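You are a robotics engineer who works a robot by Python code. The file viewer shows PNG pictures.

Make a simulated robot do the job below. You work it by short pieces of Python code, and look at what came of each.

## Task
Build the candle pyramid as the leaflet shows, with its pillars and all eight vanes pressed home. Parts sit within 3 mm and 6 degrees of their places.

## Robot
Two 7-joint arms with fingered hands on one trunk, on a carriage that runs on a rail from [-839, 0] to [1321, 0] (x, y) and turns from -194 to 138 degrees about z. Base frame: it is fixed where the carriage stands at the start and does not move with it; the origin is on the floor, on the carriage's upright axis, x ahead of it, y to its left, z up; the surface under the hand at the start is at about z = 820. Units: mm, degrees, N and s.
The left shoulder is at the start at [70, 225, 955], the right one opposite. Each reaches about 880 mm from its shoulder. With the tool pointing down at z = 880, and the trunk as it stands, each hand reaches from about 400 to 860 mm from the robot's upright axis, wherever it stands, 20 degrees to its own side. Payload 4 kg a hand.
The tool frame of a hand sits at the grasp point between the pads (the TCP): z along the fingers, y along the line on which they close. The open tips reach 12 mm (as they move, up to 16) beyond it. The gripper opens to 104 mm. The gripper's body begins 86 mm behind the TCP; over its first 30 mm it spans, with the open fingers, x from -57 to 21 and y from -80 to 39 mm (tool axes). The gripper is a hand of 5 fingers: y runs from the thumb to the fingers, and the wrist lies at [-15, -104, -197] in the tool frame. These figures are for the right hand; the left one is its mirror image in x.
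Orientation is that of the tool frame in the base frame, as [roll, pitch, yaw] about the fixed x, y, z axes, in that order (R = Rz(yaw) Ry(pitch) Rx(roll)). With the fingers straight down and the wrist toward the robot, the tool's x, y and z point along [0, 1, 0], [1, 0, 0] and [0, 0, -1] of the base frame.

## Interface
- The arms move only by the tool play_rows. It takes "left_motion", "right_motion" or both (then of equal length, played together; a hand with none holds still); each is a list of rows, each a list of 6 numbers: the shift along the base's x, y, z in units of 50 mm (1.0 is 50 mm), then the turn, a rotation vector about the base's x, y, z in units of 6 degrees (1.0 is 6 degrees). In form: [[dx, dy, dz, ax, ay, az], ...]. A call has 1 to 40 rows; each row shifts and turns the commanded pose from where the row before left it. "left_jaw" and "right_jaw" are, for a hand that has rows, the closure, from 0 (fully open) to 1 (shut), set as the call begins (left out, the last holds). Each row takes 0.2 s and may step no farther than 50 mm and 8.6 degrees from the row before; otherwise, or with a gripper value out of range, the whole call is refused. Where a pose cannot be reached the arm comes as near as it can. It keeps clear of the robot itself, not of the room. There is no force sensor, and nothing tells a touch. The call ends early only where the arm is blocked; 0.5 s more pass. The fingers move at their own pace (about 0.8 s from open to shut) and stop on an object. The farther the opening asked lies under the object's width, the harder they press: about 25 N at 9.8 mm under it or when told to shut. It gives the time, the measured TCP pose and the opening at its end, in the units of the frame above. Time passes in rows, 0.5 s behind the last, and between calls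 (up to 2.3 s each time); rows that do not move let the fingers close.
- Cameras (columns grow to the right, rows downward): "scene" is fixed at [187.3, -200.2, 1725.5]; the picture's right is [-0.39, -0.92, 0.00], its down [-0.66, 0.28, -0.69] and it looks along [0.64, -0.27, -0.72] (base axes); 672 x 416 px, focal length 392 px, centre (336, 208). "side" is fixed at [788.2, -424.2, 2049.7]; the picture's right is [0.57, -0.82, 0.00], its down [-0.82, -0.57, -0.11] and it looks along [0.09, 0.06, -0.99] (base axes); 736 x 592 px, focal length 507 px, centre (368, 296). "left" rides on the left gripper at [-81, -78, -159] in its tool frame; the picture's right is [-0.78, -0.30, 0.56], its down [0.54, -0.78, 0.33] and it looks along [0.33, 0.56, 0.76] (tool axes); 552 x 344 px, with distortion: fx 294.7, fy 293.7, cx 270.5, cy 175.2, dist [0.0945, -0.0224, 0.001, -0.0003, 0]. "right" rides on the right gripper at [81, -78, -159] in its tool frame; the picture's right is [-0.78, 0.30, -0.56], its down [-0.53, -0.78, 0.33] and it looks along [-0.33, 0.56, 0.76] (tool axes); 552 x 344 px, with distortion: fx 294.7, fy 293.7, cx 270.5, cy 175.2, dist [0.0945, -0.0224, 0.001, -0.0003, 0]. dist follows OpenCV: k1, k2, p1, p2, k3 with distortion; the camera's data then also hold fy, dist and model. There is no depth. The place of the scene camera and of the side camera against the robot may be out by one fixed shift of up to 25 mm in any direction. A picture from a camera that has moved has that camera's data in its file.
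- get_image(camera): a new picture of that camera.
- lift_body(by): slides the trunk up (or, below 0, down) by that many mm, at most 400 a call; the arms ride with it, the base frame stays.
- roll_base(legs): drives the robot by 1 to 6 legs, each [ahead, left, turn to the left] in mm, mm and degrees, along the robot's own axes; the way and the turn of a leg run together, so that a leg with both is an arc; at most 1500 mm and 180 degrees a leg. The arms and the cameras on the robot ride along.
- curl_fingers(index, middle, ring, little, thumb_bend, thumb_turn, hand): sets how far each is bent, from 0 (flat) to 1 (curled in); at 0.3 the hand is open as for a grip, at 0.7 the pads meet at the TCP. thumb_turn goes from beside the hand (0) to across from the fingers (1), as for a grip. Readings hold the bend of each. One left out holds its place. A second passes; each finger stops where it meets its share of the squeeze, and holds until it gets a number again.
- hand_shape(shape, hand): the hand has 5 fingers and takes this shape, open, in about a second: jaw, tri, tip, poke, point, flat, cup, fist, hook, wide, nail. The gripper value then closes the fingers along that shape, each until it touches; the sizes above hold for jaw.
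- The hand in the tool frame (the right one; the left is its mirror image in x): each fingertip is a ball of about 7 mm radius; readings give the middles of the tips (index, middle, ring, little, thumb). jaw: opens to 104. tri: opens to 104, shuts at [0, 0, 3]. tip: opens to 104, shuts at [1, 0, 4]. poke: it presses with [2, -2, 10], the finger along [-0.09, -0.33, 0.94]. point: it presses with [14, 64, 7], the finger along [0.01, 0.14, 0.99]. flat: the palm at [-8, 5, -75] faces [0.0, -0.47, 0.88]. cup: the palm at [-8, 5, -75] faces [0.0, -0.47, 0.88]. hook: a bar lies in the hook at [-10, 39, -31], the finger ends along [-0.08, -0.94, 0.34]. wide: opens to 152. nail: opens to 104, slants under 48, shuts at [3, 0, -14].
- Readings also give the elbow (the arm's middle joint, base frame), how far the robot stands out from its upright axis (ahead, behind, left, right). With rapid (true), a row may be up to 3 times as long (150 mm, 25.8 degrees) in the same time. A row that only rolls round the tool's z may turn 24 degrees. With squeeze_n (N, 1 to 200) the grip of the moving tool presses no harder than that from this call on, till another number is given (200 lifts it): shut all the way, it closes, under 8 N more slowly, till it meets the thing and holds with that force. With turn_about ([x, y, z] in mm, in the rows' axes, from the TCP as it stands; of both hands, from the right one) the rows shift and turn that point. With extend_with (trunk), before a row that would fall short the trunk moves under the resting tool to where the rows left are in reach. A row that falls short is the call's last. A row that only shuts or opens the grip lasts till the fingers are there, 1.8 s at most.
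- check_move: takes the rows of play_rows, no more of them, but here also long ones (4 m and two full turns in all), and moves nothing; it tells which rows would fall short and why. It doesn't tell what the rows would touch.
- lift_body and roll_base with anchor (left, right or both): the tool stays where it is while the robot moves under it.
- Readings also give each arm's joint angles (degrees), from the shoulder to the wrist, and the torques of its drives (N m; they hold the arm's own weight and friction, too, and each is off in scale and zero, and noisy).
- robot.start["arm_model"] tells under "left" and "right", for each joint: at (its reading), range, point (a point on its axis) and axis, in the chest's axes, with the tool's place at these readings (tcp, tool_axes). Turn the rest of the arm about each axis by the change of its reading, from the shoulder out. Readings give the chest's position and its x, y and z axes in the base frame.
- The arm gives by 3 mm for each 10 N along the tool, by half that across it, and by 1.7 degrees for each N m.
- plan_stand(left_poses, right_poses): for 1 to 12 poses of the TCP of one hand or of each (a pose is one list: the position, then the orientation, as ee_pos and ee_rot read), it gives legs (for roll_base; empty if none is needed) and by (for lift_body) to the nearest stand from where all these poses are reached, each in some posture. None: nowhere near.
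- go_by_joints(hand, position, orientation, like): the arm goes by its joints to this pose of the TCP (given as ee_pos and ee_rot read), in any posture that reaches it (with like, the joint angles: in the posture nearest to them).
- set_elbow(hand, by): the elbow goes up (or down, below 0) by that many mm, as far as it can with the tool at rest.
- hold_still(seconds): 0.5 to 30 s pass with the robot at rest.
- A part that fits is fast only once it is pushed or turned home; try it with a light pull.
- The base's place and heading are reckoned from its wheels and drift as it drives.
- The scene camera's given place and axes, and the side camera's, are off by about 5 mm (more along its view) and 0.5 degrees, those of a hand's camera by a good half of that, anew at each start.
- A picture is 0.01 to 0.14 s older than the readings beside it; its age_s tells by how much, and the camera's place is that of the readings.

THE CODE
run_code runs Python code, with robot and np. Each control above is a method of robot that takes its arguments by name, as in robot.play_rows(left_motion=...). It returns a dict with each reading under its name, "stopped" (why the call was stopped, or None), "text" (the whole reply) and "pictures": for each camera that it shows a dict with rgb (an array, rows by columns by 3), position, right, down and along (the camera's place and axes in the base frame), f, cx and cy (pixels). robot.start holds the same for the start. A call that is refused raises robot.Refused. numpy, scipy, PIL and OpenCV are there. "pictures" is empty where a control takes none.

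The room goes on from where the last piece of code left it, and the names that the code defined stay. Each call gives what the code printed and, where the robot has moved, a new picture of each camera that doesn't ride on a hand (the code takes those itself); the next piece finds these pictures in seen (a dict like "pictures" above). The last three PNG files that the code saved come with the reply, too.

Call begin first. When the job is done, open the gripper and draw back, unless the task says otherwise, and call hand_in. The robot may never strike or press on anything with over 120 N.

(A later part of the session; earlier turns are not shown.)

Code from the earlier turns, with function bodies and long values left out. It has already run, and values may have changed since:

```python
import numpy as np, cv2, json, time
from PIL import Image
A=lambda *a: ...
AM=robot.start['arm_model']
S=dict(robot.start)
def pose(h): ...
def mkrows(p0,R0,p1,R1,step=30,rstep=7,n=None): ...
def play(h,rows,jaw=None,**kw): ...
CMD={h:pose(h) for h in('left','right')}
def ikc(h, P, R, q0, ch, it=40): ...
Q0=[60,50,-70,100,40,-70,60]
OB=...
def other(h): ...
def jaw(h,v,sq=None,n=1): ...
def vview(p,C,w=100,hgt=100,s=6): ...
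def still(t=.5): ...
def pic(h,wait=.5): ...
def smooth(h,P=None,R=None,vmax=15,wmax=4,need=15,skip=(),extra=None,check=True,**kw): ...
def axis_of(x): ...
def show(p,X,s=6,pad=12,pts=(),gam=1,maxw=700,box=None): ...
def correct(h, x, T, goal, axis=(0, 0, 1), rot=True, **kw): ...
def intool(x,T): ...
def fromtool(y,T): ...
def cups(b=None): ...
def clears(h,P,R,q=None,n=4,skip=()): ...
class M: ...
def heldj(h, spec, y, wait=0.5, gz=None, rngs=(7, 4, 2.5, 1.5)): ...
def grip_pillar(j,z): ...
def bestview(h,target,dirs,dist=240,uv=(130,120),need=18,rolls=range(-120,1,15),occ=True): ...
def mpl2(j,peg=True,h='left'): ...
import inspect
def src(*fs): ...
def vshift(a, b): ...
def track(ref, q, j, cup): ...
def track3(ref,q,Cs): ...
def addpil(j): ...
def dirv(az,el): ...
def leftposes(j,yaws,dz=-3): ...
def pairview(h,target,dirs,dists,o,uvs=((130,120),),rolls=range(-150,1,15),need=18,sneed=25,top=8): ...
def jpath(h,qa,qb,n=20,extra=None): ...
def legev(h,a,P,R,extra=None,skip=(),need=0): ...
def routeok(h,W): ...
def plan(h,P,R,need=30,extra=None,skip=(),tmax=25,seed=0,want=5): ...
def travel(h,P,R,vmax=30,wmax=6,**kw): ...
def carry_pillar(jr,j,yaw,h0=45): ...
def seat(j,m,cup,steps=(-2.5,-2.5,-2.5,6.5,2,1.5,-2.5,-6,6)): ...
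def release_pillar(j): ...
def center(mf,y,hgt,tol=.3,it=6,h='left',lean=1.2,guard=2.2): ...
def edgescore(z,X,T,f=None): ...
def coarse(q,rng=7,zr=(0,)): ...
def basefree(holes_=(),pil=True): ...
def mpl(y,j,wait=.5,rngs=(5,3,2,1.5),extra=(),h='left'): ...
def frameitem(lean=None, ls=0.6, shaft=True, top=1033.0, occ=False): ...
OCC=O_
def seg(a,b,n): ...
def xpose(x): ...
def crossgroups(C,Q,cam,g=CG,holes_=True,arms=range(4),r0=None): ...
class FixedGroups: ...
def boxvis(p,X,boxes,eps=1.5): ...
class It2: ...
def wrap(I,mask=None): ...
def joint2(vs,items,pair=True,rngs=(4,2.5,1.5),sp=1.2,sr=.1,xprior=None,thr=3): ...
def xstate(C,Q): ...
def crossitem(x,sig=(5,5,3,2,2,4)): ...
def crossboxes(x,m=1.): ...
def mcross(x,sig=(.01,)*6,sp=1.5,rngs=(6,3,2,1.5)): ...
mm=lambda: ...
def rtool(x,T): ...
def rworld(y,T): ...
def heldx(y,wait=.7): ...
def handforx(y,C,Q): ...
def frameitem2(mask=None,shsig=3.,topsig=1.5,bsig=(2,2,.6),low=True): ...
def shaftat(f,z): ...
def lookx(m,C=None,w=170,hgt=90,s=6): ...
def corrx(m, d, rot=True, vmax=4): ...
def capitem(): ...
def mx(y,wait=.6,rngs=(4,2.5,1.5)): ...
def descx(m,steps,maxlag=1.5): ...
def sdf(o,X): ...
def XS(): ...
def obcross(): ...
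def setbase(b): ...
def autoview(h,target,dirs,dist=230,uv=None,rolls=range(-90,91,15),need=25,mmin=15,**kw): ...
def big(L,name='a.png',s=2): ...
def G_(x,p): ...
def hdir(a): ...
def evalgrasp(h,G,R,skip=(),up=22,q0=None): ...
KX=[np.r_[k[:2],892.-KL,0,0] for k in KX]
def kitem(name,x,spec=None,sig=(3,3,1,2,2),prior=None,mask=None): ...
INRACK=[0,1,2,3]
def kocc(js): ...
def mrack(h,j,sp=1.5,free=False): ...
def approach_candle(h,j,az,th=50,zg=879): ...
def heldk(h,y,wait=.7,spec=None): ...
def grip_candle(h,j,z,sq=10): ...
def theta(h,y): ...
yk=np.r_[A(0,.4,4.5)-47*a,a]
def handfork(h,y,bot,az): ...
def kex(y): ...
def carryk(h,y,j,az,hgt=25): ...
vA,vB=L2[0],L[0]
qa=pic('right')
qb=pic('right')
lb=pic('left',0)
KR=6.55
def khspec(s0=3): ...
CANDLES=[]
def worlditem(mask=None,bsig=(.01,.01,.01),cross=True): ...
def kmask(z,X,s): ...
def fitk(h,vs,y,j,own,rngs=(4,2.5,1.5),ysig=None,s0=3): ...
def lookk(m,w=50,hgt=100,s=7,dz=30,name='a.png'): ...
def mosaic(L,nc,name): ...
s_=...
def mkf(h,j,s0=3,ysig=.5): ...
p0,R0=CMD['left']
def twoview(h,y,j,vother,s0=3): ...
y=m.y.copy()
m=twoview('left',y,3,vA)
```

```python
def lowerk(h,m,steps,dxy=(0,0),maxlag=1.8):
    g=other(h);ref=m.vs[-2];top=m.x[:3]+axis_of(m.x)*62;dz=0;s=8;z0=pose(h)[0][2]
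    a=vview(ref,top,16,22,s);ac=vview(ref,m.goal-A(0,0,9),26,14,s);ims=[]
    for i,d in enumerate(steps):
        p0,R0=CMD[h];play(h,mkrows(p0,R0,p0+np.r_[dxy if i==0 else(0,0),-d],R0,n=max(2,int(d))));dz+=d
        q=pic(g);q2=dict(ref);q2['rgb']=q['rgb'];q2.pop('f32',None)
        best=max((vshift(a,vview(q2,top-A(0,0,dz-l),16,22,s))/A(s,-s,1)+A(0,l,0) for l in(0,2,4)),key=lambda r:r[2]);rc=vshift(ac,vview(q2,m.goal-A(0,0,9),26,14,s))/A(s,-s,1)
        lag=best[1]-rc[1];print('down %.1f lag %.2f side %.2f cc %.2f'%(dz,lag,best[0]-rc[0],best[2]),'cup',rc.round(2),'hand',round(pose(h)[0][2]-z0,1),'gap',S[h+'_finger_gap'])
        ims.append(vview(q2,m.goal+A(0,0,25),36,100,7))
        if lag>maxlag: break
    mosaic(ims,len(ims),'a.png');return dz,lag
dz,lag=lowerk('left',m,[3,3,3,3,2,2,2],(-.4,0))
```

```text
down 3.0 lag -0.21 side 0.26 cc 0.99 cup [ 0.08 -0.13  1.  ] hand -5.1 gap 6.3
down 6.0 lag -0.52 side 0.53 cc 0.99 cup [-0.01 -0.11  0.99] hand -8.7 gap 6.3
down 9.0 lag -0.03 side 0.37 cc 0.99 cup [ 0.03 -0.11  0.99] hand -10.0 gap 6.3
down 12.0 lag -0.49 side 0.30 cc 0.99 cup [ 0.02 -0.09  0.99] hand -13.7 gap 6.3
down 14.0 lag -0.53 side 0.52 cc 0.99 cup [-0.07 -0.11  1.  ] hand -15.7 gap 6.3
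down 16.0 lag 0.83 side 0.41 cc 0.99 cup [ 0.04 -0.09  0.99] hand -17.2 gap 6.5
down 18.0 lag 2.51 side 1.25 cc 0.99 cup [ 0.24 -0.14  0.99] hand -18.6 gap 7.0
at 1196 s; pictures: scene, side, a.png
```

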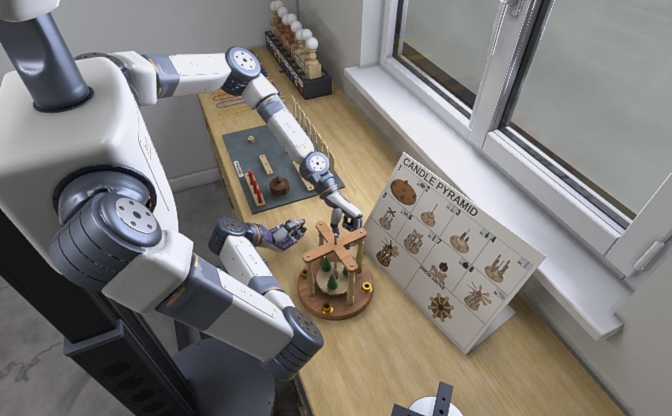

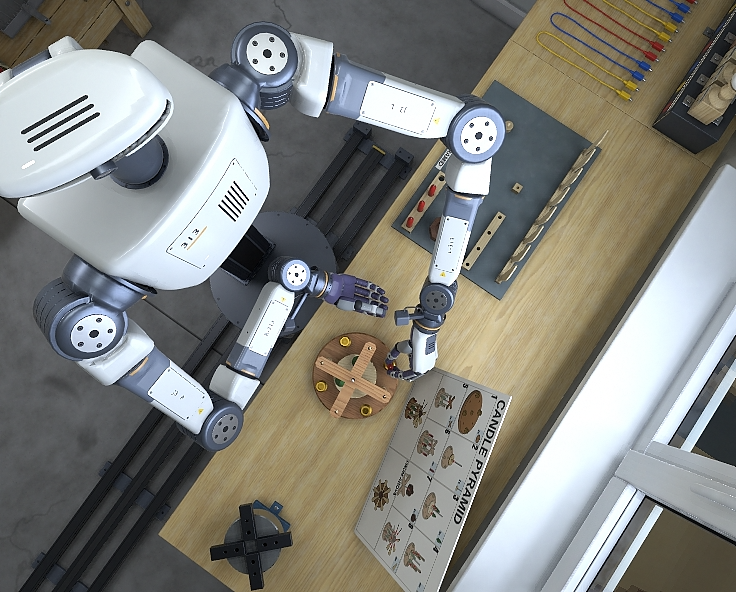

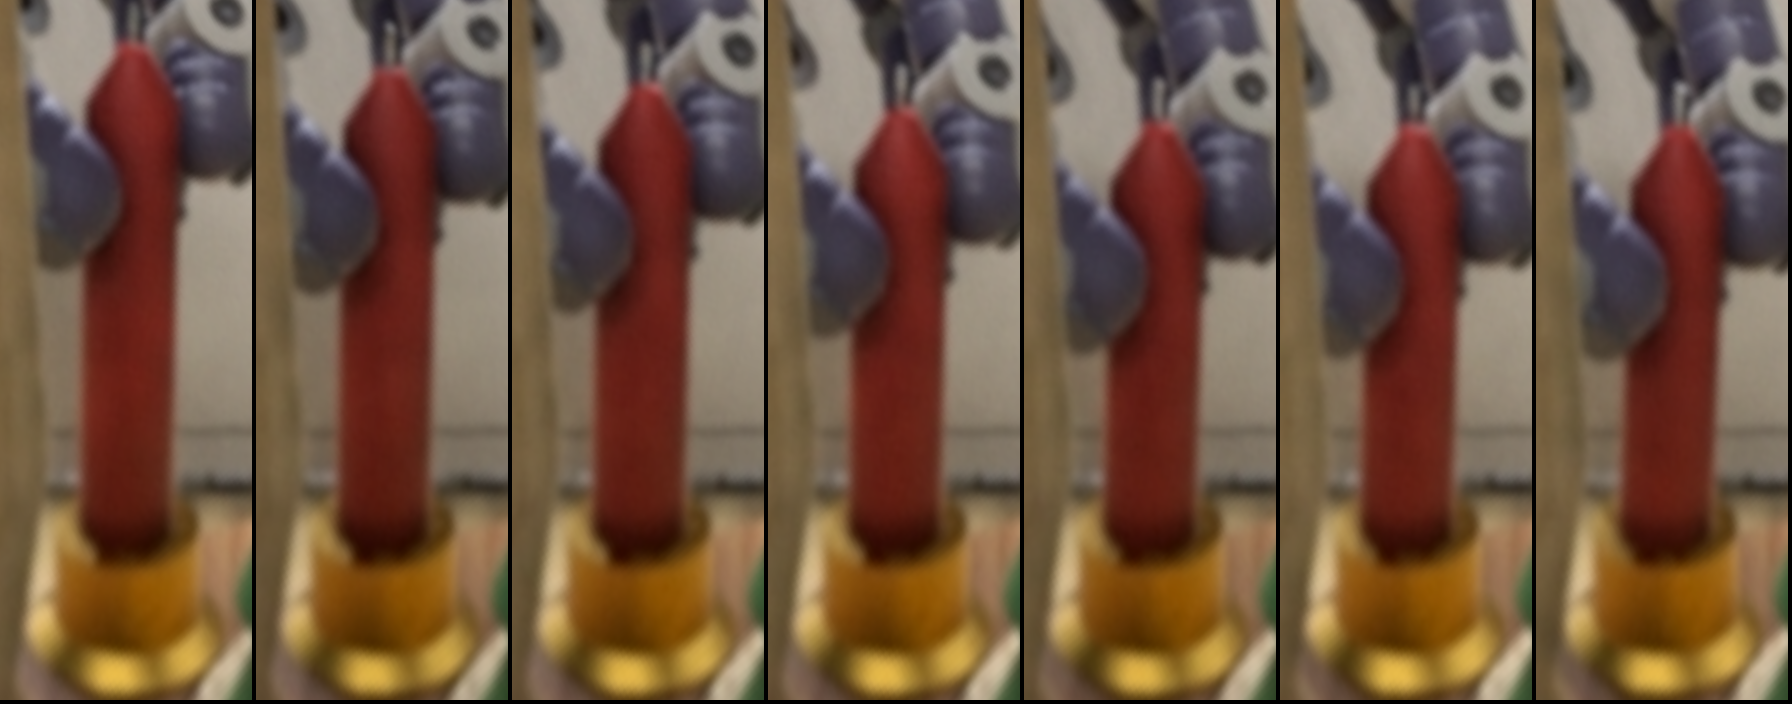

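```python
def release_candle(h,j,up=2.):
    p0,R0=CMD[h];play(h,mkrows(p0,R0,p0+A(0,0,up),R0,n=2));jaw(h,.82,sq=6);jaw(h,.68)
    p0,R0=CMD[h];smooth(h,p0-R0[:,2]*55,vmax=8,check=False)
    c=cups()[j];CANDLES.append(j);OB['K%d'%j]=('c',c[0],c[1],8,919);OCC.append(('c',c[0],c[1],KR,857,908))
def checkk(js):
    still(.5);vs=[pic(c,0) for c in('right','left')];C_=list(CANDLES);CANDLES[:]=[j for j in CANDLES if j not in js]
    its=[kitem('k%d'%j,np.r_[cups()[j]-A(0,0,14),0,0],khspec(17),sig=(.5,.5,3,4,4),mask=lambda z,X,s:boxvis(z,X,crossboxes(XS(),1),.5)) for j in js]
    vs,o=joint2(vs,[worlditem()]+its,rngs=(4,2.5,1.5),sp=1.5,sr=.15);CANDLES[:]=C_
    for j in js: x=o['k%d'%j];print('candle',j,'bottom',x[:3]-cups()[j],'lean %',x[3:],'sd',o['sd']['k%d'%j])
    print(o['inl']);m=M();m.vs=vs;m.o=o;m.goal=cups()[js[0]];lookk(m)
release_candle('left',3);checkk([3])
```

```text
candle 3 bottom [  0.11   0.   -14.13] lean % [-0.17  1.32] sd [0.1  0.11 0.17 0.19 0.2 ]
{'r0w': '73/143', 'l1w': '229/342', 'r0k3': '44/46', 'l1k3': '40/46'}
at 1202 s; pictures: scene, side, a.png
```

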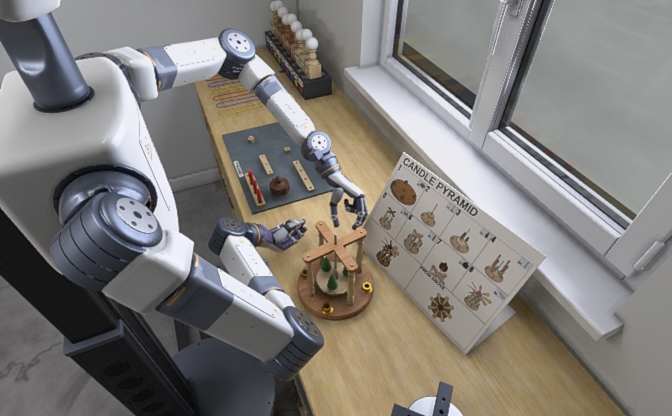

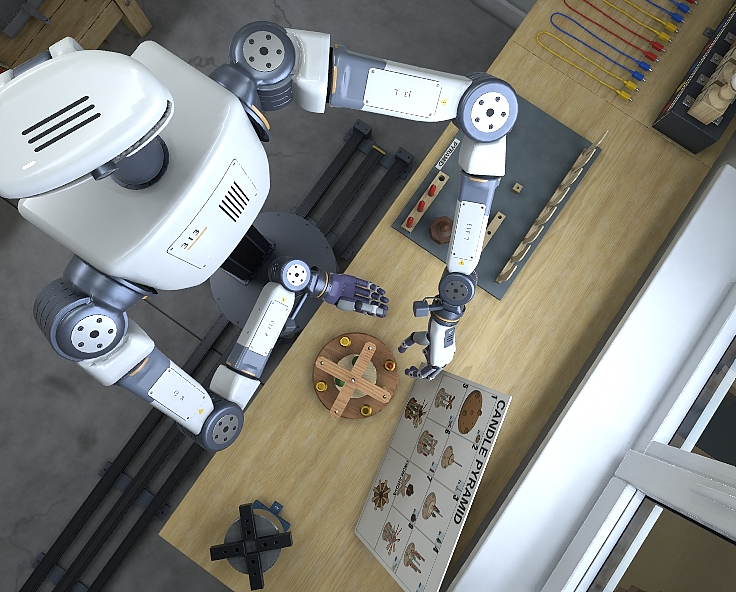

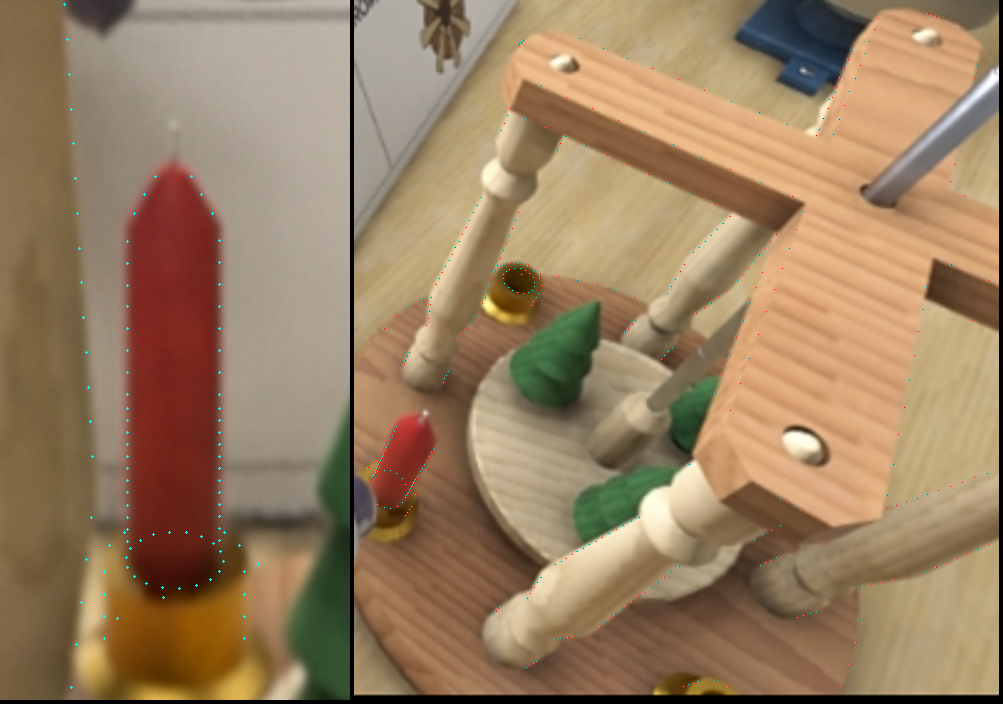

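```python
yk0=yk.copy()
for az in(40,50):
    P,R=handfork('left',yk0,cups()[0]+A(0,0,-12),az);qL,mg=ikc('left',P,R,Q0,None);print(az,P,qL.round(),mg,clears('left',P,R,qL,4))
P,R=handfork('left',yk0,cups()[0]+A(0,0,-12),45);qL,mg=ikc('left',P,R,Q0,None)
LA=pairview('right',cups()[0]+A(0,0,15),[(a,e) for a in(150,158) for e in(18,26)],(240,),(P,R,qL),rolls=range(-195,10,15),top=5)
LB=pairview('right',cups()[0]+A(0,0,15),[(a,e) for a in(115,125,190,197) for e in(15,24)],(240,270),(P,R,qL),rolls=range(-195,10,15),top=10)
```

```text
40 [ 778.39 -373.64  896.46] [ -4.  13. -62. 115. -43. -73. 121.] 29.355079444487032 [(16.6, 'P0'), (21.4, 'trees'), (23.1, 'PP0'), (24.2, 'cup0')]
50 [ 777.97 -373.29  896.46] [ -7.   7. -61. 111. -51. -78. 125.] 29.90987787002694 [(20.4, 'P0'), (24.2, 'cup0'), (24.5, 'P1'), (25.4, 'trees')]
64 (150, 26, 240, (130, 120)) m21 roll-195 [ 764. -252.  892.] [  18.   61.  -94.  123.  -47.  -17. -116.] (np.float64(31.9), 'table') 57
75 (150, 18, 240, (130, 120)) m29 roll-195 [ 763. -251.  883.] [  9.  59. -86. 115. -99. -14. -69.] (np.float64(20.8), 'table') 66
75 (158, 26, 240, (130, 120)) m24 roll-195 [ 747. -255.  892.] [  25.   64.  -96.  120.  -53.   -5. -111.] (np.float64(27.8), 'table') 64
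73 (150, 18, 240, (130, 120)) m24 roll-180 [ 770. -255.  908.] [  5.  60. -80. 120. -97. -10. -57.] (np.float64(42.3), 'table') 41
75 (158, 26, 240, (130, 120)) m19 roll-180 [ 758. -259.  916.] [  28.   65.  -98.  125.  -36.   -5. -112.] (np.float64(50.0), 'table') 42
50 (125, 15, 240, (130, 120)) m32 roll-195 [ 817. -257.  879.] [ -0.  42. -87. 112. -75. -44. -96.] (np.float64(22.2), 'table') 44
34 (125, 24, 240, (130, 120)) m23 roll-195 [ 818. -258.  890.] [   1.   43.  -87.  121.  -53.  -47. -114.] (np.float64(34.0), 'table') 33
48 (115, 15, 240, (130, 120)) m35 roll-195 [ 837. -266.  879.] [  -3.   33.  -85.  109.  -72.  -54. -100.] (np.float64(18.9), 'table') 36
130 (190, 24, 240, (130, 120)) m35 roll-165 [ 709. -292.  937.] [ 32.  65. -79. 109. -52.  49. -86.] (np.float64(52.1), 'P1') 51
131 (190, 24, 240, (130, 120)) m39 roll-180 [ 698. -287.  914.] [  24.   64.  -72.  105.  -57.   50. -101.] (np.float64(34.0), 'table') 61
137 (190, 15, 240, (130, 120)) m44 roll-165 [ 700. -294.  930.] [ 26.  62. -74. 100. -42.  56. -99.] (np.float64(39.4), 'table') 55
138 (197, 24, 240, (130, 120)) m40 roll-165 [ 700. -301.  937.] [ 39.  63. -84. 104. -51.  57. -89.] (np.float64(45.7), 'P1') 54
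139 (197, 24, 240, (130, 120)) m44 roll-180 [ 688. -297.  914.] [  31.   61.  -76.  100.  -55.   58. -104.] (np.float64(34.0), 'table') 63
145 (197, 15, 240, (130, 120)) m49 roll-165 [ 691. -304.  930.] [  34.   59.  -81.   95.  -41.   64. -100.] (np.float64(39.4), 'table') 58
145 (197, 15, 240, (130, 120)) m46 roll-150 [ 700. -315.  952.] [ 39.  60. -84.  98. -38.  65. -84.] (np.float64(30.0), 'P1') 51
at 1202 s; pictures: none, as the robot has not moved
```

```python
vA=LA[0];vB=[l for l in LB if l[1][:3]==(190,24,240) and l[3]==-180][0]
travel('right',vA[4],vA[5],need=28)
z=approach_candle('left',2,15,th=45)
```

```text
plan 9 clear 32 [[856.0, -286.0, 929.0], [845.0, -262.0, 904.0], [764.0, -252.0, 892.0]] [  54.   51. -138.  123.  -63.  -37.  -87.]
right pos [ 764.  -251.4  893. ] rot [ -87.8   -8.6 -107.7] gap 9.4 q [  44.   57. -125.  124.  -59.  -29.  -96.] (np.float64(31.9), 'table')
plan 24 clear 24 [[1107.0, -354.0, 994.0], [1230.0, -328.0, 920.0]] [  90.  104. -144.  108.   31.   19.   86.]
left pos [1230.1 -327.3  920. ] rot [-179.9   44.9   14.8] gap 32.2 q [  92.  103. -148.  106.   32.   20.   84.] (np.float64(29.8), 'k2')
{'l0k0': '32/34', 'l0k1': '30/34', 'l0k2': '30/34'} [ 0.09  0.01 -0.18 -0.01 -0.01  0.  ]
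0 [ 0.23  0.25 -0.    0.31  0.18]
1 [-0.44  0.12  0.    0.23 -0.71]
2 [-0.62 -0.43  0.    0.04 -0.12]
((np.float64(21.6), 'krack'), np.float64(402.2))
{'l0k0': '29/34', 'l0k1': '27/34', 'l0k2': '28/30'} [-0.31 -0.19 -1.75 -0.04  0.07  0.01]
servo 0 [0.31 0.66 0.22] [-0.06 -0.06  0.29] 1
{'l0k0': '32/34', 'l0k1': '23/34', 'l0k2': '30/34'} [-0.16 -0.48 -0.38 -0.04  0.09 -0.04]
servo 0 [-0.38  0.41  0.08] [-0.05  0.02  0.26] 1
at 1219 s; pictures: scene, side, a.png
```

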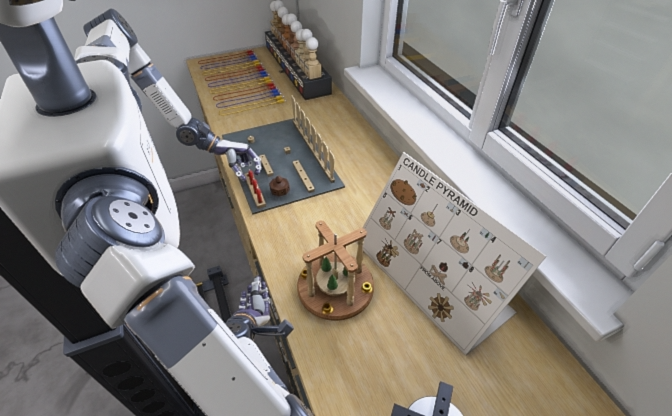

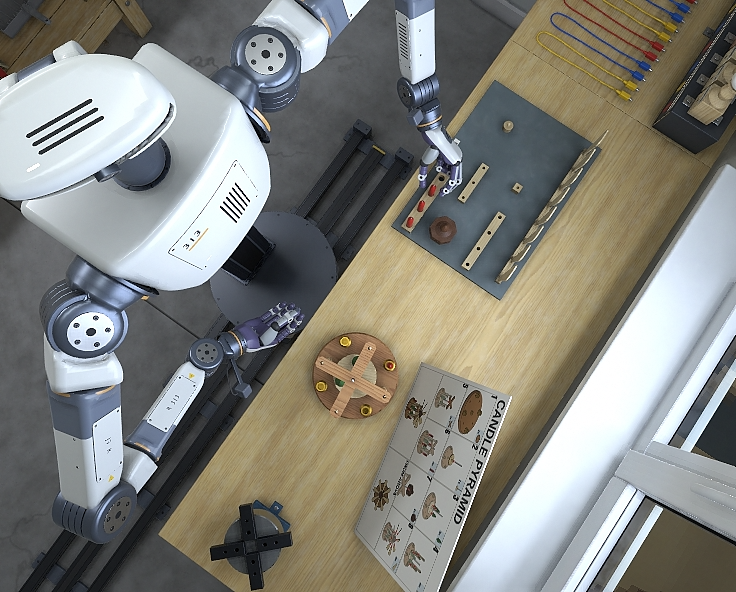

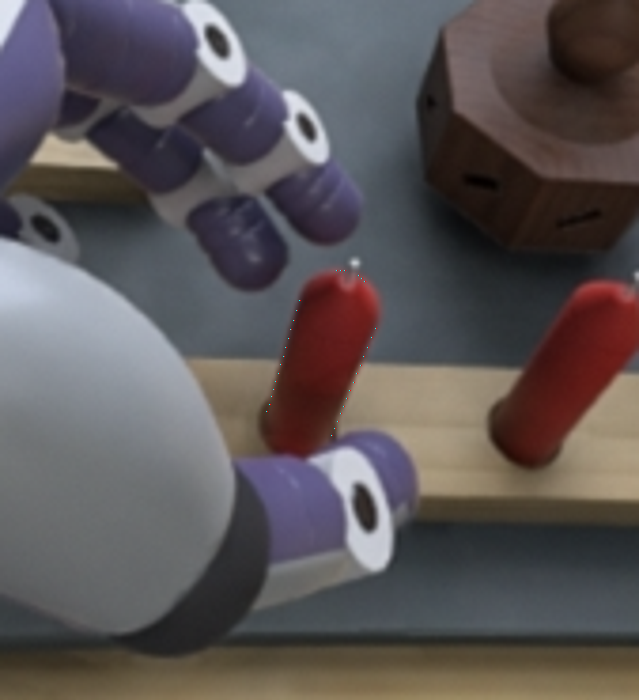

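```python
print(AM['left']['range'])
def grip_candle(h,j,z,sq=10):
    y0=intool(KX[j],z['T']);jaw(h,.82,sq=6);jaw(h,1,sq=6);still(.5);jaw(h,1,sq=sq);y,z=heldk(h,y0,1)
    smooth(h,CMD[h][0]+A(0,0,28),check=False,vmax=4);INRACK.remove(j);OB.pop('k%d'%j)
    y,z=heldk(h,y0,1);assert 3<S[h+'_finger_gap']<10
    Image.fromarray(show(z,z['o']['X'][0]['k'],pad=70,pts=[fromtool(y,z['T'])[:3]])).save('b.png');return y
yk=grip_candle('left',2,z);print(theta('left',yk))
carryk('left',yk,0,48)
m=twoview('left',yk,0,vB);lookk(m)
```

```text
[[-66.0, 170.0], [-23.0, 147.0], [-147.0, 147.0], [2.0, 144.0], [-164.0, 164.0], [-115.0, 115.0], [-172.0, 172.0]]
1223.5 [33.65  1.45 38.77] grip pt [0.97 0.45 5.01] lean [0.83 2.3 ] {'l0k': '18/21'} 6.9 [ -9.3  10.    4.    9.   11.7   3.   -0.2 -11.4   2.7]
1227.1 [32.92  0.17 39.51] grip pt [0.62 0.16 5.37] lean [2.82 0.62] {'l0k': '18/21'} 5.1 [-10.7  10.9   4.4   9.   11.7   3.   -0.2 -11.4   2.7]
43.40508276988349
plan 197 clear 27 [[1148.0, -379.0, 1002.0], [806.0, -323.0, 924.0], [800.0, -346.0, 948.0]] [  32.   17. -100.  123.  -26. -112.  152.]
left pos [ 798.9 -346.2  947.3] rot [179.7  43.4  47.5] gap 5.8 q [  11.   17.  -80.  125.  -41. -101.  132.] (np.float64(55.4), 'P0')
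right pos [ 698.3 -287.9  914.7] rot [-83.4   5.1 -74.6] gap 9.4 q [  27.   64.  -75.  106.  -55.   49. -101.] (np.float64(34.0), 'table')
e [-2.39 -6.49 24.06] sd [0.14 0.06 0.1 ] lean [ 4.99 10.14] ['55/85', '88/139', '228/337', '33/44', '36/43', '8/20'] y [30.16  2.31 44.04] th 37.4 gap 6.3
at 1244 s; pictures: scene, side, b.png, a.png
```

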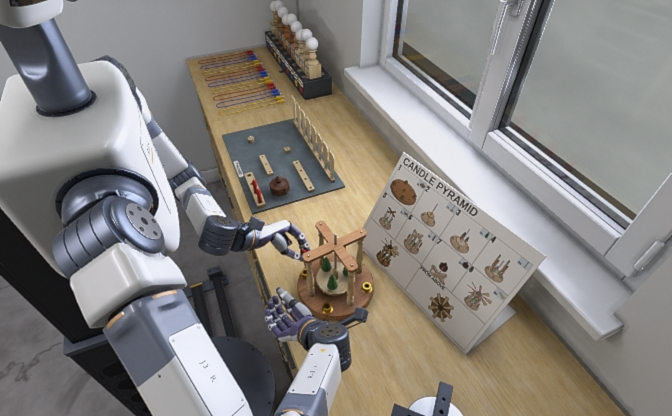

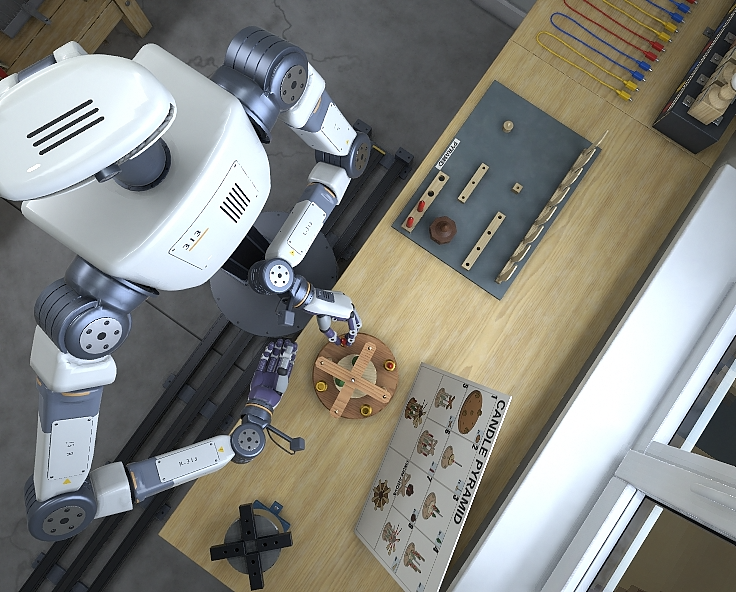

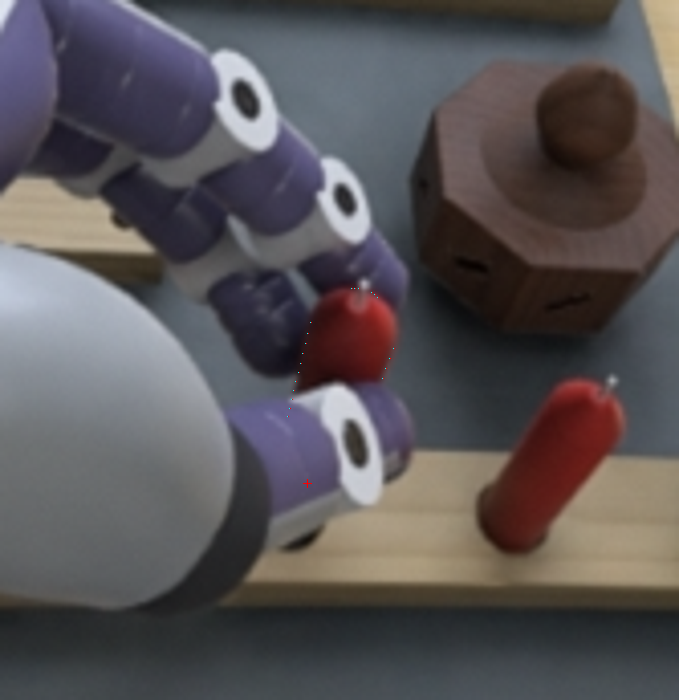

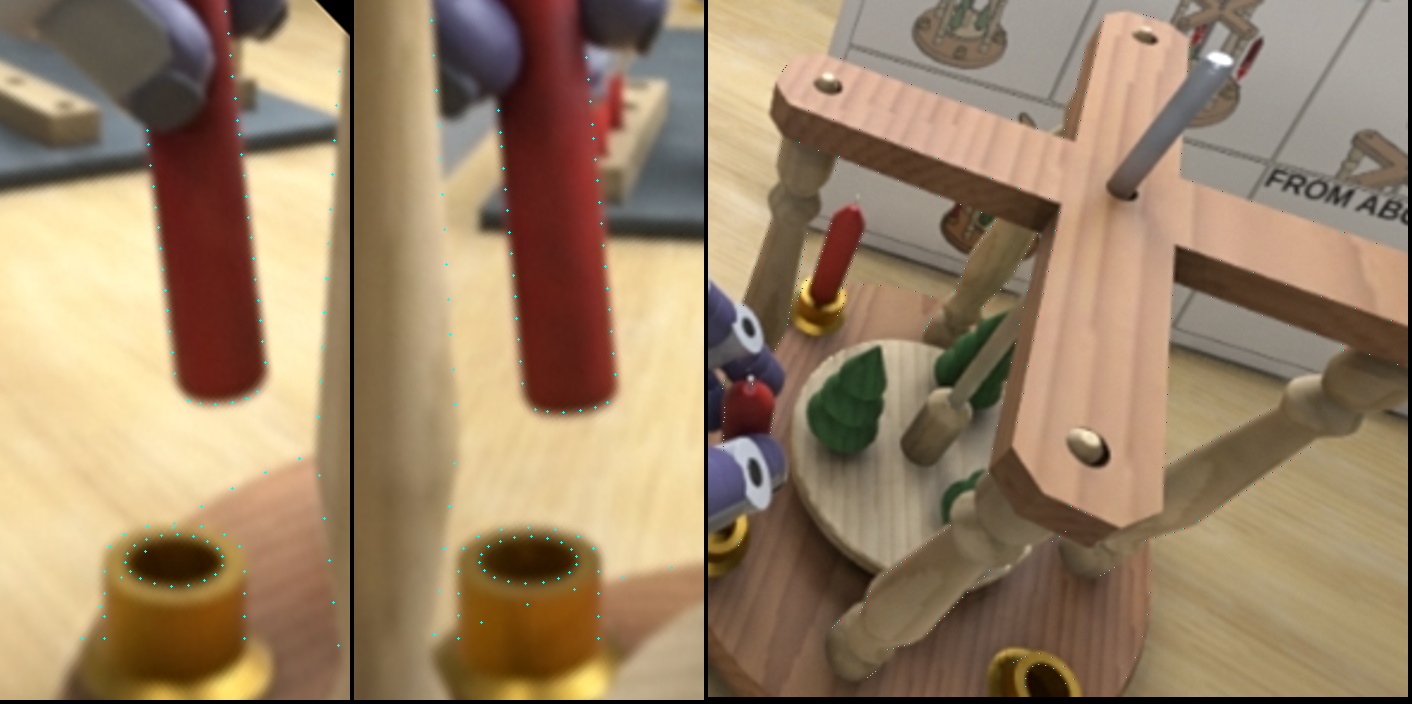

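```python
P,R=handfork('left',m.y,cups()[0]+A(0,0,-14),48);print(clears('left',P,R,ikc('left',P,R,S['left_joint angles'],None)[0],3))
correct('left',m.x,m.T,m.goal+A(0,0,7),vmax=3)
def centerk(h,j,m,va,vb,it=4):
    # coarse with one view, then both views; the observer starts at va and ends at vb
    y=m.y
    for k in range(it):
        m=mkf(h,j)(y);e=m.e-A(0,0,1.6)
        if np.linalg.norm(e[:2])<.5 and abs(e[2])<.9 and np.linalg.norm(m.x[3:])<3 or k==it-1: break
        correct(h,m.x,m.T,m.x[:3]-e*(1 if np.linalg.norm(e)>1.5 else .7),rot=np.linalg.norm(m.x[3:])>2.5,vmax=3);y=m.y
    return twoview(h,m.y,j,vb)
m=centerk('left',0,m,vB,vA);lookk(m,40,50,14,5)
```

```text
[(21.3, 'trees'), (23.1, 'cup0'), (25.0, 'P0')]
e [2.12 0.52 7.03] sd [0.18 0.08 0.12] lean [-2.13 -0.33] ['94/134', '231/337', '40/43', '15/23'] y [31.13  3.04 43.94] th 38.2 gap 6.3
e [-0.33  0.19  1.02] sd [0.24 0.09 0.2 ] lean [-2.34 -0.26] ['78/115', '230/332', '36/43', '11/19'] y [31.3   3.13 44.04] th 38.2 gap 6.3
right pos [ 764.6 -251.4  891.8] rot [ -87.8   -8.5 -108.1] gap 9.4 q [  34.   60. -112.  124.  -54.  -24. -105.] (np.float64(31.9), 'table')
e [-5.11 -0.64  0.57] sd [0.15 0.07 0.13] lean [5.76 1.02] ['77/115', '38/62', '218/332', '40/44', '32/44', '10/19'] y [28.63  0.09 46.65] th 34.6 gap 4.7
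at 1251 s; pictures: scene, side, a.png
```

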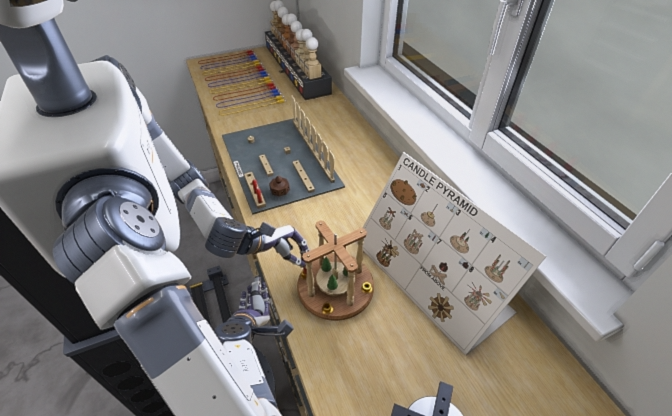

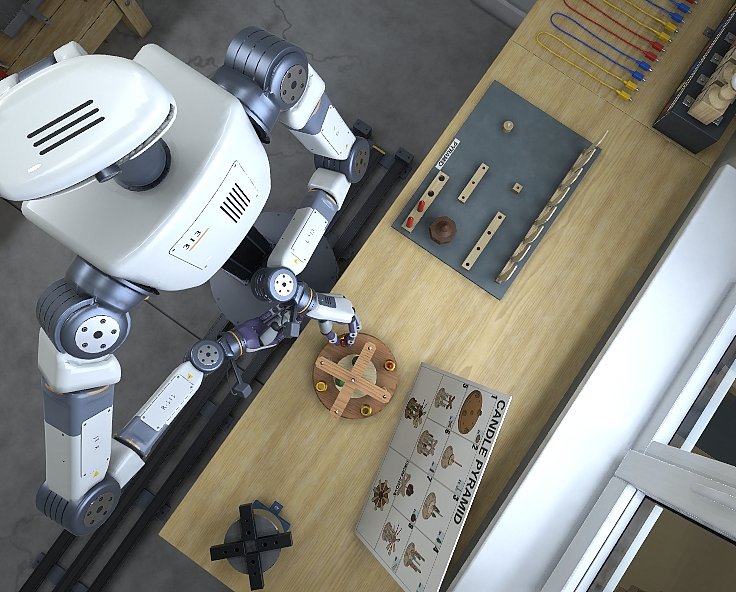

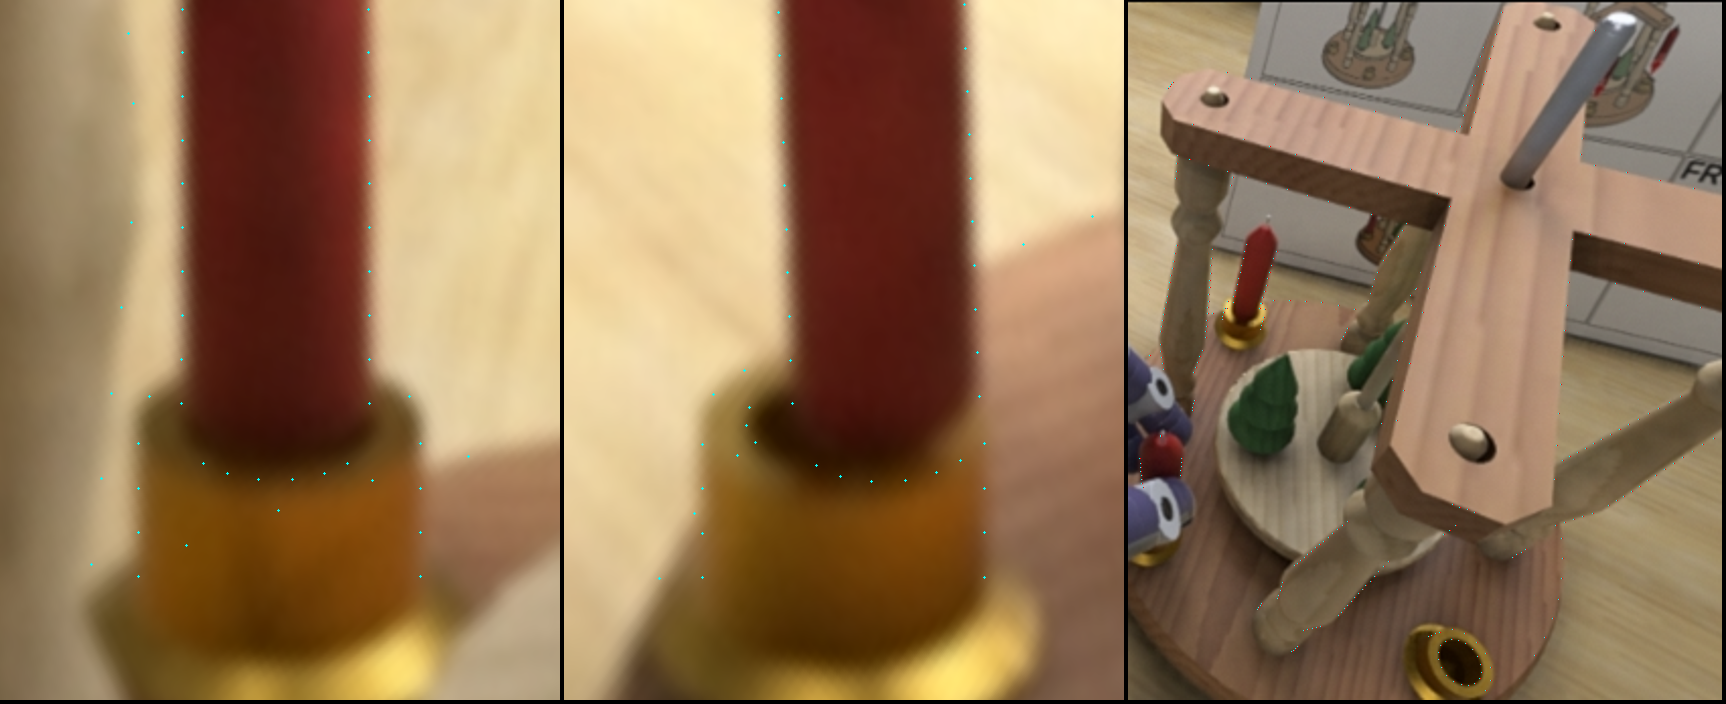

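```python
p0,R0=CMD['left'];play('left',mkrows(p0,R0,p0+A(0,0,2),R0,n=2))
Rn=CMD['left'][1];y=m.y.copy()
# undo the false depth part of the last fit: keep the earlier sideways state, take the new slant
th=np.radians(35);a=A(-np.sin(th),-.045,-np.cos(th));a/=np.linalg.norm(a);y=np.r_[A(.8,.9,5.3)-49*a,a];print(y)
m=mkf('left',0,ysig=1.2)(y)
correct('left',m.x,m.T,m.goal+A(0,0,2.5),vmax=3)
m=centerk('left',0,m,vA,vB);lookk(m,40,50,14,5)
```

```text
[28.88  3.1  45.4  -0.57 -0.04 -0.82]
e [-2.91 -1.71  3.62] sd [0.72 0.43 0.77] lean [1.7  2.66] ['41/64', '228/337', '28/45', '8/18'] y [28.65  2.39 45.59] th 35.5 gap 4.7
e [0.83 0.1  2.98] sd [0.27 0.18 0.19] lean [-2.33 -1.6 ] ['48/68', '207/325', '37/45', '13/20'] y [29.51  2.94 44.45] th 37.3 gap 6.2
e [0.8  0.81 0.17] sd [0.3  0.46 0.24] lean [-2.93  2.73] ['46/65', '209/330', '4/44', '12/18'] y [30.43  3.37 44.78] th 37.0 gap 4.9
e [ 0.76 -1.02  2.15] sd [0.25 0.28 0.18] lean [-0.65  1.36] ['48/71', '214/324', '9/44', '13/21'] y [30.3   4.14 44.93] th 36.7 gap 4.9
e [-0.82 -1.66  1.62] sd [0.25 0.18 0.19] lean [1.9 1.1] ['42/67', '219/323', '39/44', '15/22'] y [28.96  4.34 45.17] th 35.9 gap 5.3
right pos [ 697.8 -286.1  914.3] rot [-83.4   5.  -74.6] gap 9.4 q [  36.   65.  -86.  106.  -50.   46. -105.] (np.float64(34.0), 'table')
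e [-2.14 -0.93  1.88] sd [0.16 0.07 0.15] lean [ 4.34 -0.72] ['46/67', '77/113', '224/324', '36/44', '36/45', '9/22'] y [28.67  2.84 45.32] th 35.7 gap 4.8
at 1261 s; pictures: scene, side, a.png
```

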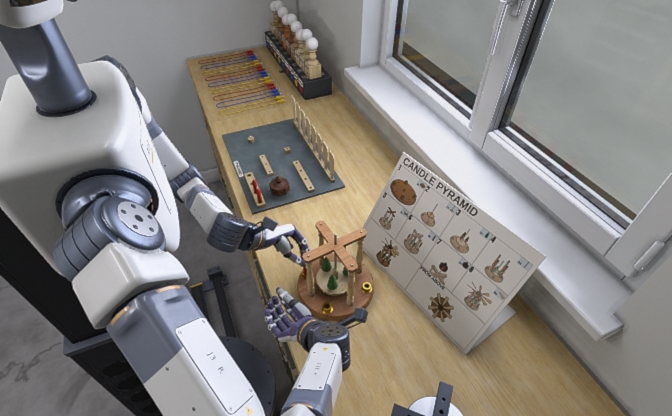

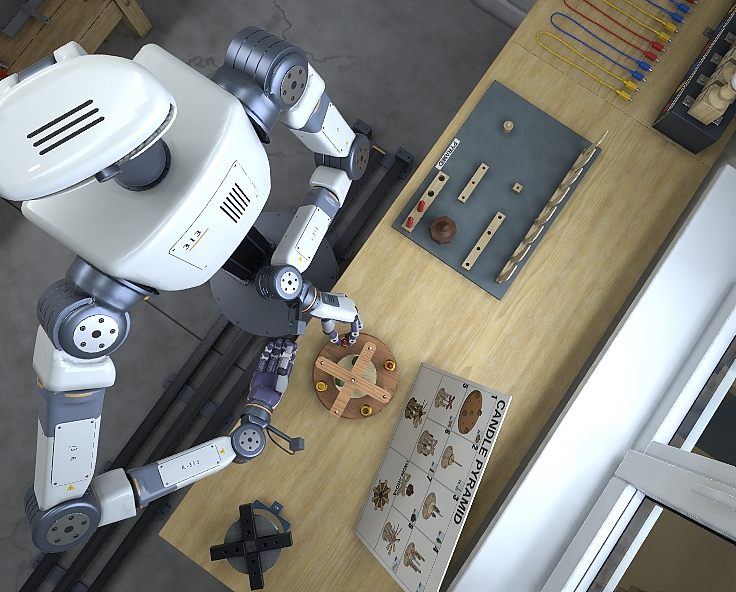

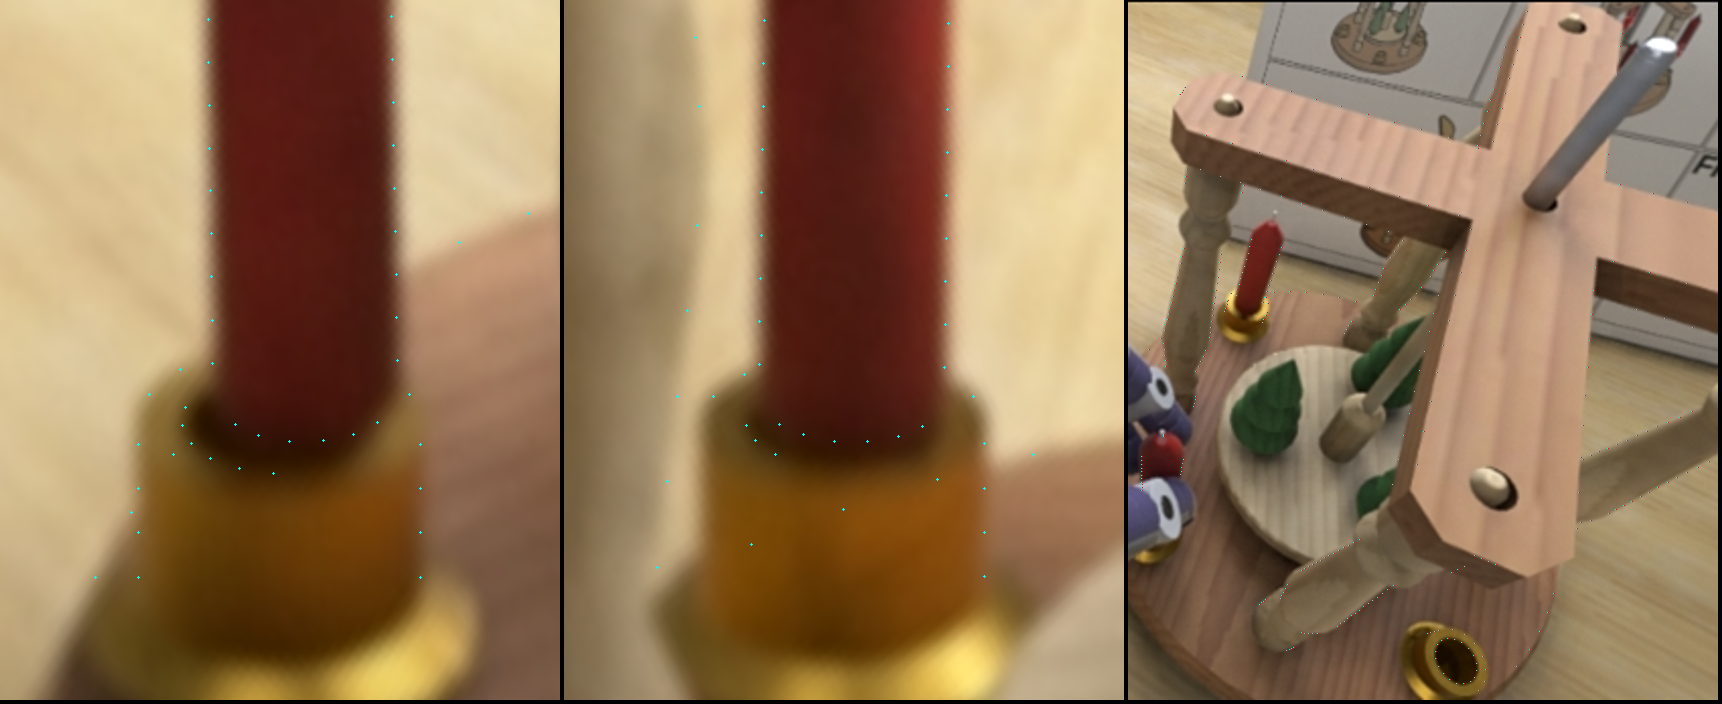

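```python
def mkf(h,j,s0=3,ysig=.8):
    def f(y):
        still(.5);vs=[pic(other(h),0),pic(h,0)];return fitk(h,vs,y,j,1,ysig=ysig,s0=s0,rngs=(7,4,2.5,1.5))
    return f
def tryk(h,j,m,it=6):
    for k in range(it):
        e=m.e-A(0,0,1.5);p0,R0=CMD[h]
        if k>0 and np.linalg.norm(e[:2])<.55: return m,True
        play(h,mkrows(p0,R0,p0-e*(1 if np.linalg.norm(e)>1.3 else .8),R0,n=2));m=mkf(h,j)(m.y)
    return m,np.linalg.norm(m.e[:2])<.55
m,ok=tryk('left',0,m)
if ok: dz,lag=lowerk('left',m,[m.e[2]+3,3,3],-m.e[:2]*.8)
else: lookk(m,40,50,14,5)
```

```text
e [-1.46 -0.08 -0.92] sd [0.25 0.1  0.17] lean [ 8.86 -0.05] ['70/109', '215/323', '38/44', '15/19'] y [29.07  1.73 48.41] th 33.6 gap 4.8
e [-0.74 -0.01 -0.91] sd [0.62 0.14 0.27] lean [9.38 0.08] ['80/118', '213/331', '36/45', '5/15'] y [30.12  1.31 50.67] th 33.4 gap 4.8
e [-0.42 -0.62  2.14] sd [0.34 0.11 0.62] lean [11.31  0.62] ['84/120', '217/329', '29/45', '13/18'] y [29.57  1.05 51.02] th 32.5 gap 4.8
e [-1.05  0.23 -0.89] sd [0.31 0.11 0.17] lean [12.27  0.91] ['78/117', '217/333', '33/45', '10/15'] y [30.13  0.57 53.01] th 32.0 gap 4.8
e [0.4  0.03 4.31] sd [0.18 0.1  0.18] lean [12.36  0.66] ['85/125', '230/336', '30/45', '15/20'] y [28.94  0.62 50.98] th 32.0 gap 4.8
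down 7.3 lag 0.32 side 0.01 cc 0.99 cup [-0.03 -0.19  0.98] hand -6.4 gap 4.8
down 10.3 lag 1.75 side 0.04 cc 0.98 cup [ 0.14 -0.33  0.99] hand -7.8 gap 5.1
down 13.3 lag 4.31 side -0.03 cc 0.97 cup [ 0.27 -0.44  0.98] hand -8.2 gap 5.5
at 1272 s; pictures: scene, side, a.png
```

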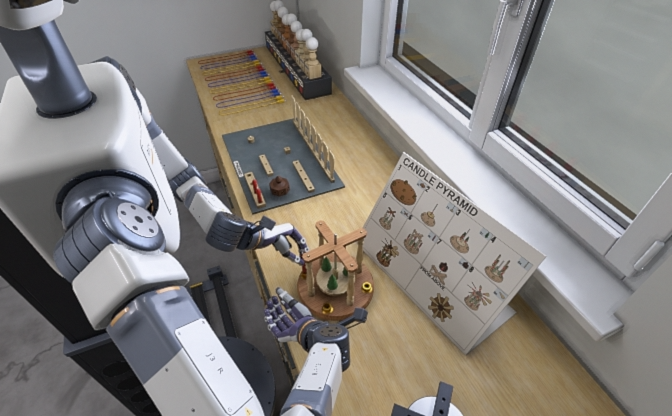

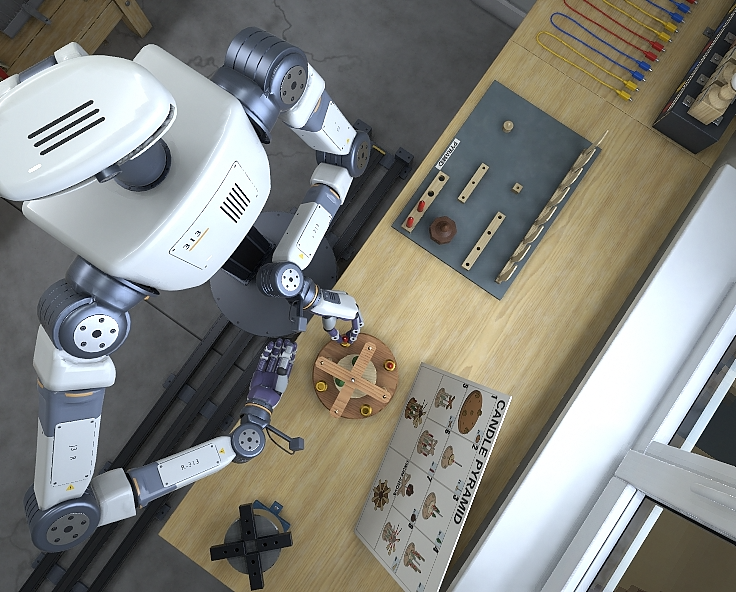

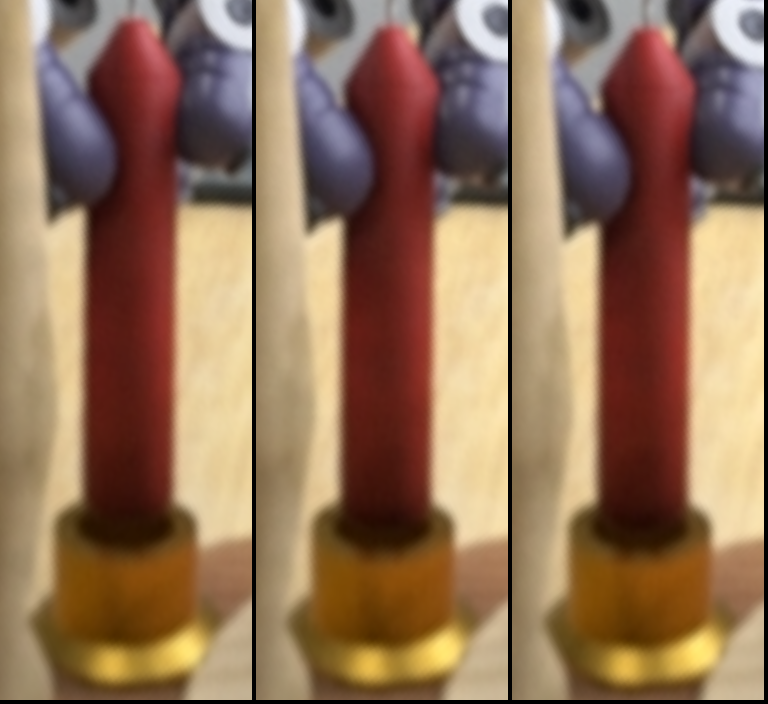

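```python
p0,R0=CMD['left'];play('left',mkrows(p0,R0,p0+A(0,0,13),R0,n=6))
def ynom(h,th,ay=-.045,g=(.8,.9,5.3)):
    th=np.radians(th);s=1 if h=='left' else -1;a=A(-s*np.sin(th),ay,-np.cos(th));a/=np.linalg.norm(a);return np.r_[A(g)*A(s,1,1)-49*a,a]
def twoview(h,y,j,vother,s0=3):
    g=other(h);qa=pic(g);ga=A(S[h+'_fingertips'])[[0,1,4]];travel(g,vother[4],vother[5],need=25,vmax=40,wmax=8);qb=pic(g,.5);l=pic(h,0)
    print('   fingers moved',np.abs(ga-A(S[h+'_fingertips'])[[0,1,4]]).max().round(1))
    return fitk(h,[qa,qb,l],y,j,2,rngs=(8,5,3,2,1.5),s0=s0)
m=twoview('left',ynom('left',35),0,vA);lookk(m,40,100,8,35)
```

```text
right pos [ 763.6 -252.7  892.9] rot [ -87.5   -8.3 -107.8] gap 9.4 q [  42.   58. -121.  124.  -58.  -27.  -98.] (np.float64(31.9), 'table')
   fingers moved 2.4
e [4.16 0.4  8.59] sd [0.15 0.07 0.1 ] lean [5.9  0.42] ['86/132', '62/86', '220/336', '39/44', '37/45', '13/19'] y [28.06  3.21 45.52] th 34.6 gap 5.6
at 1277 s; pictures: scene, side, a.png
```

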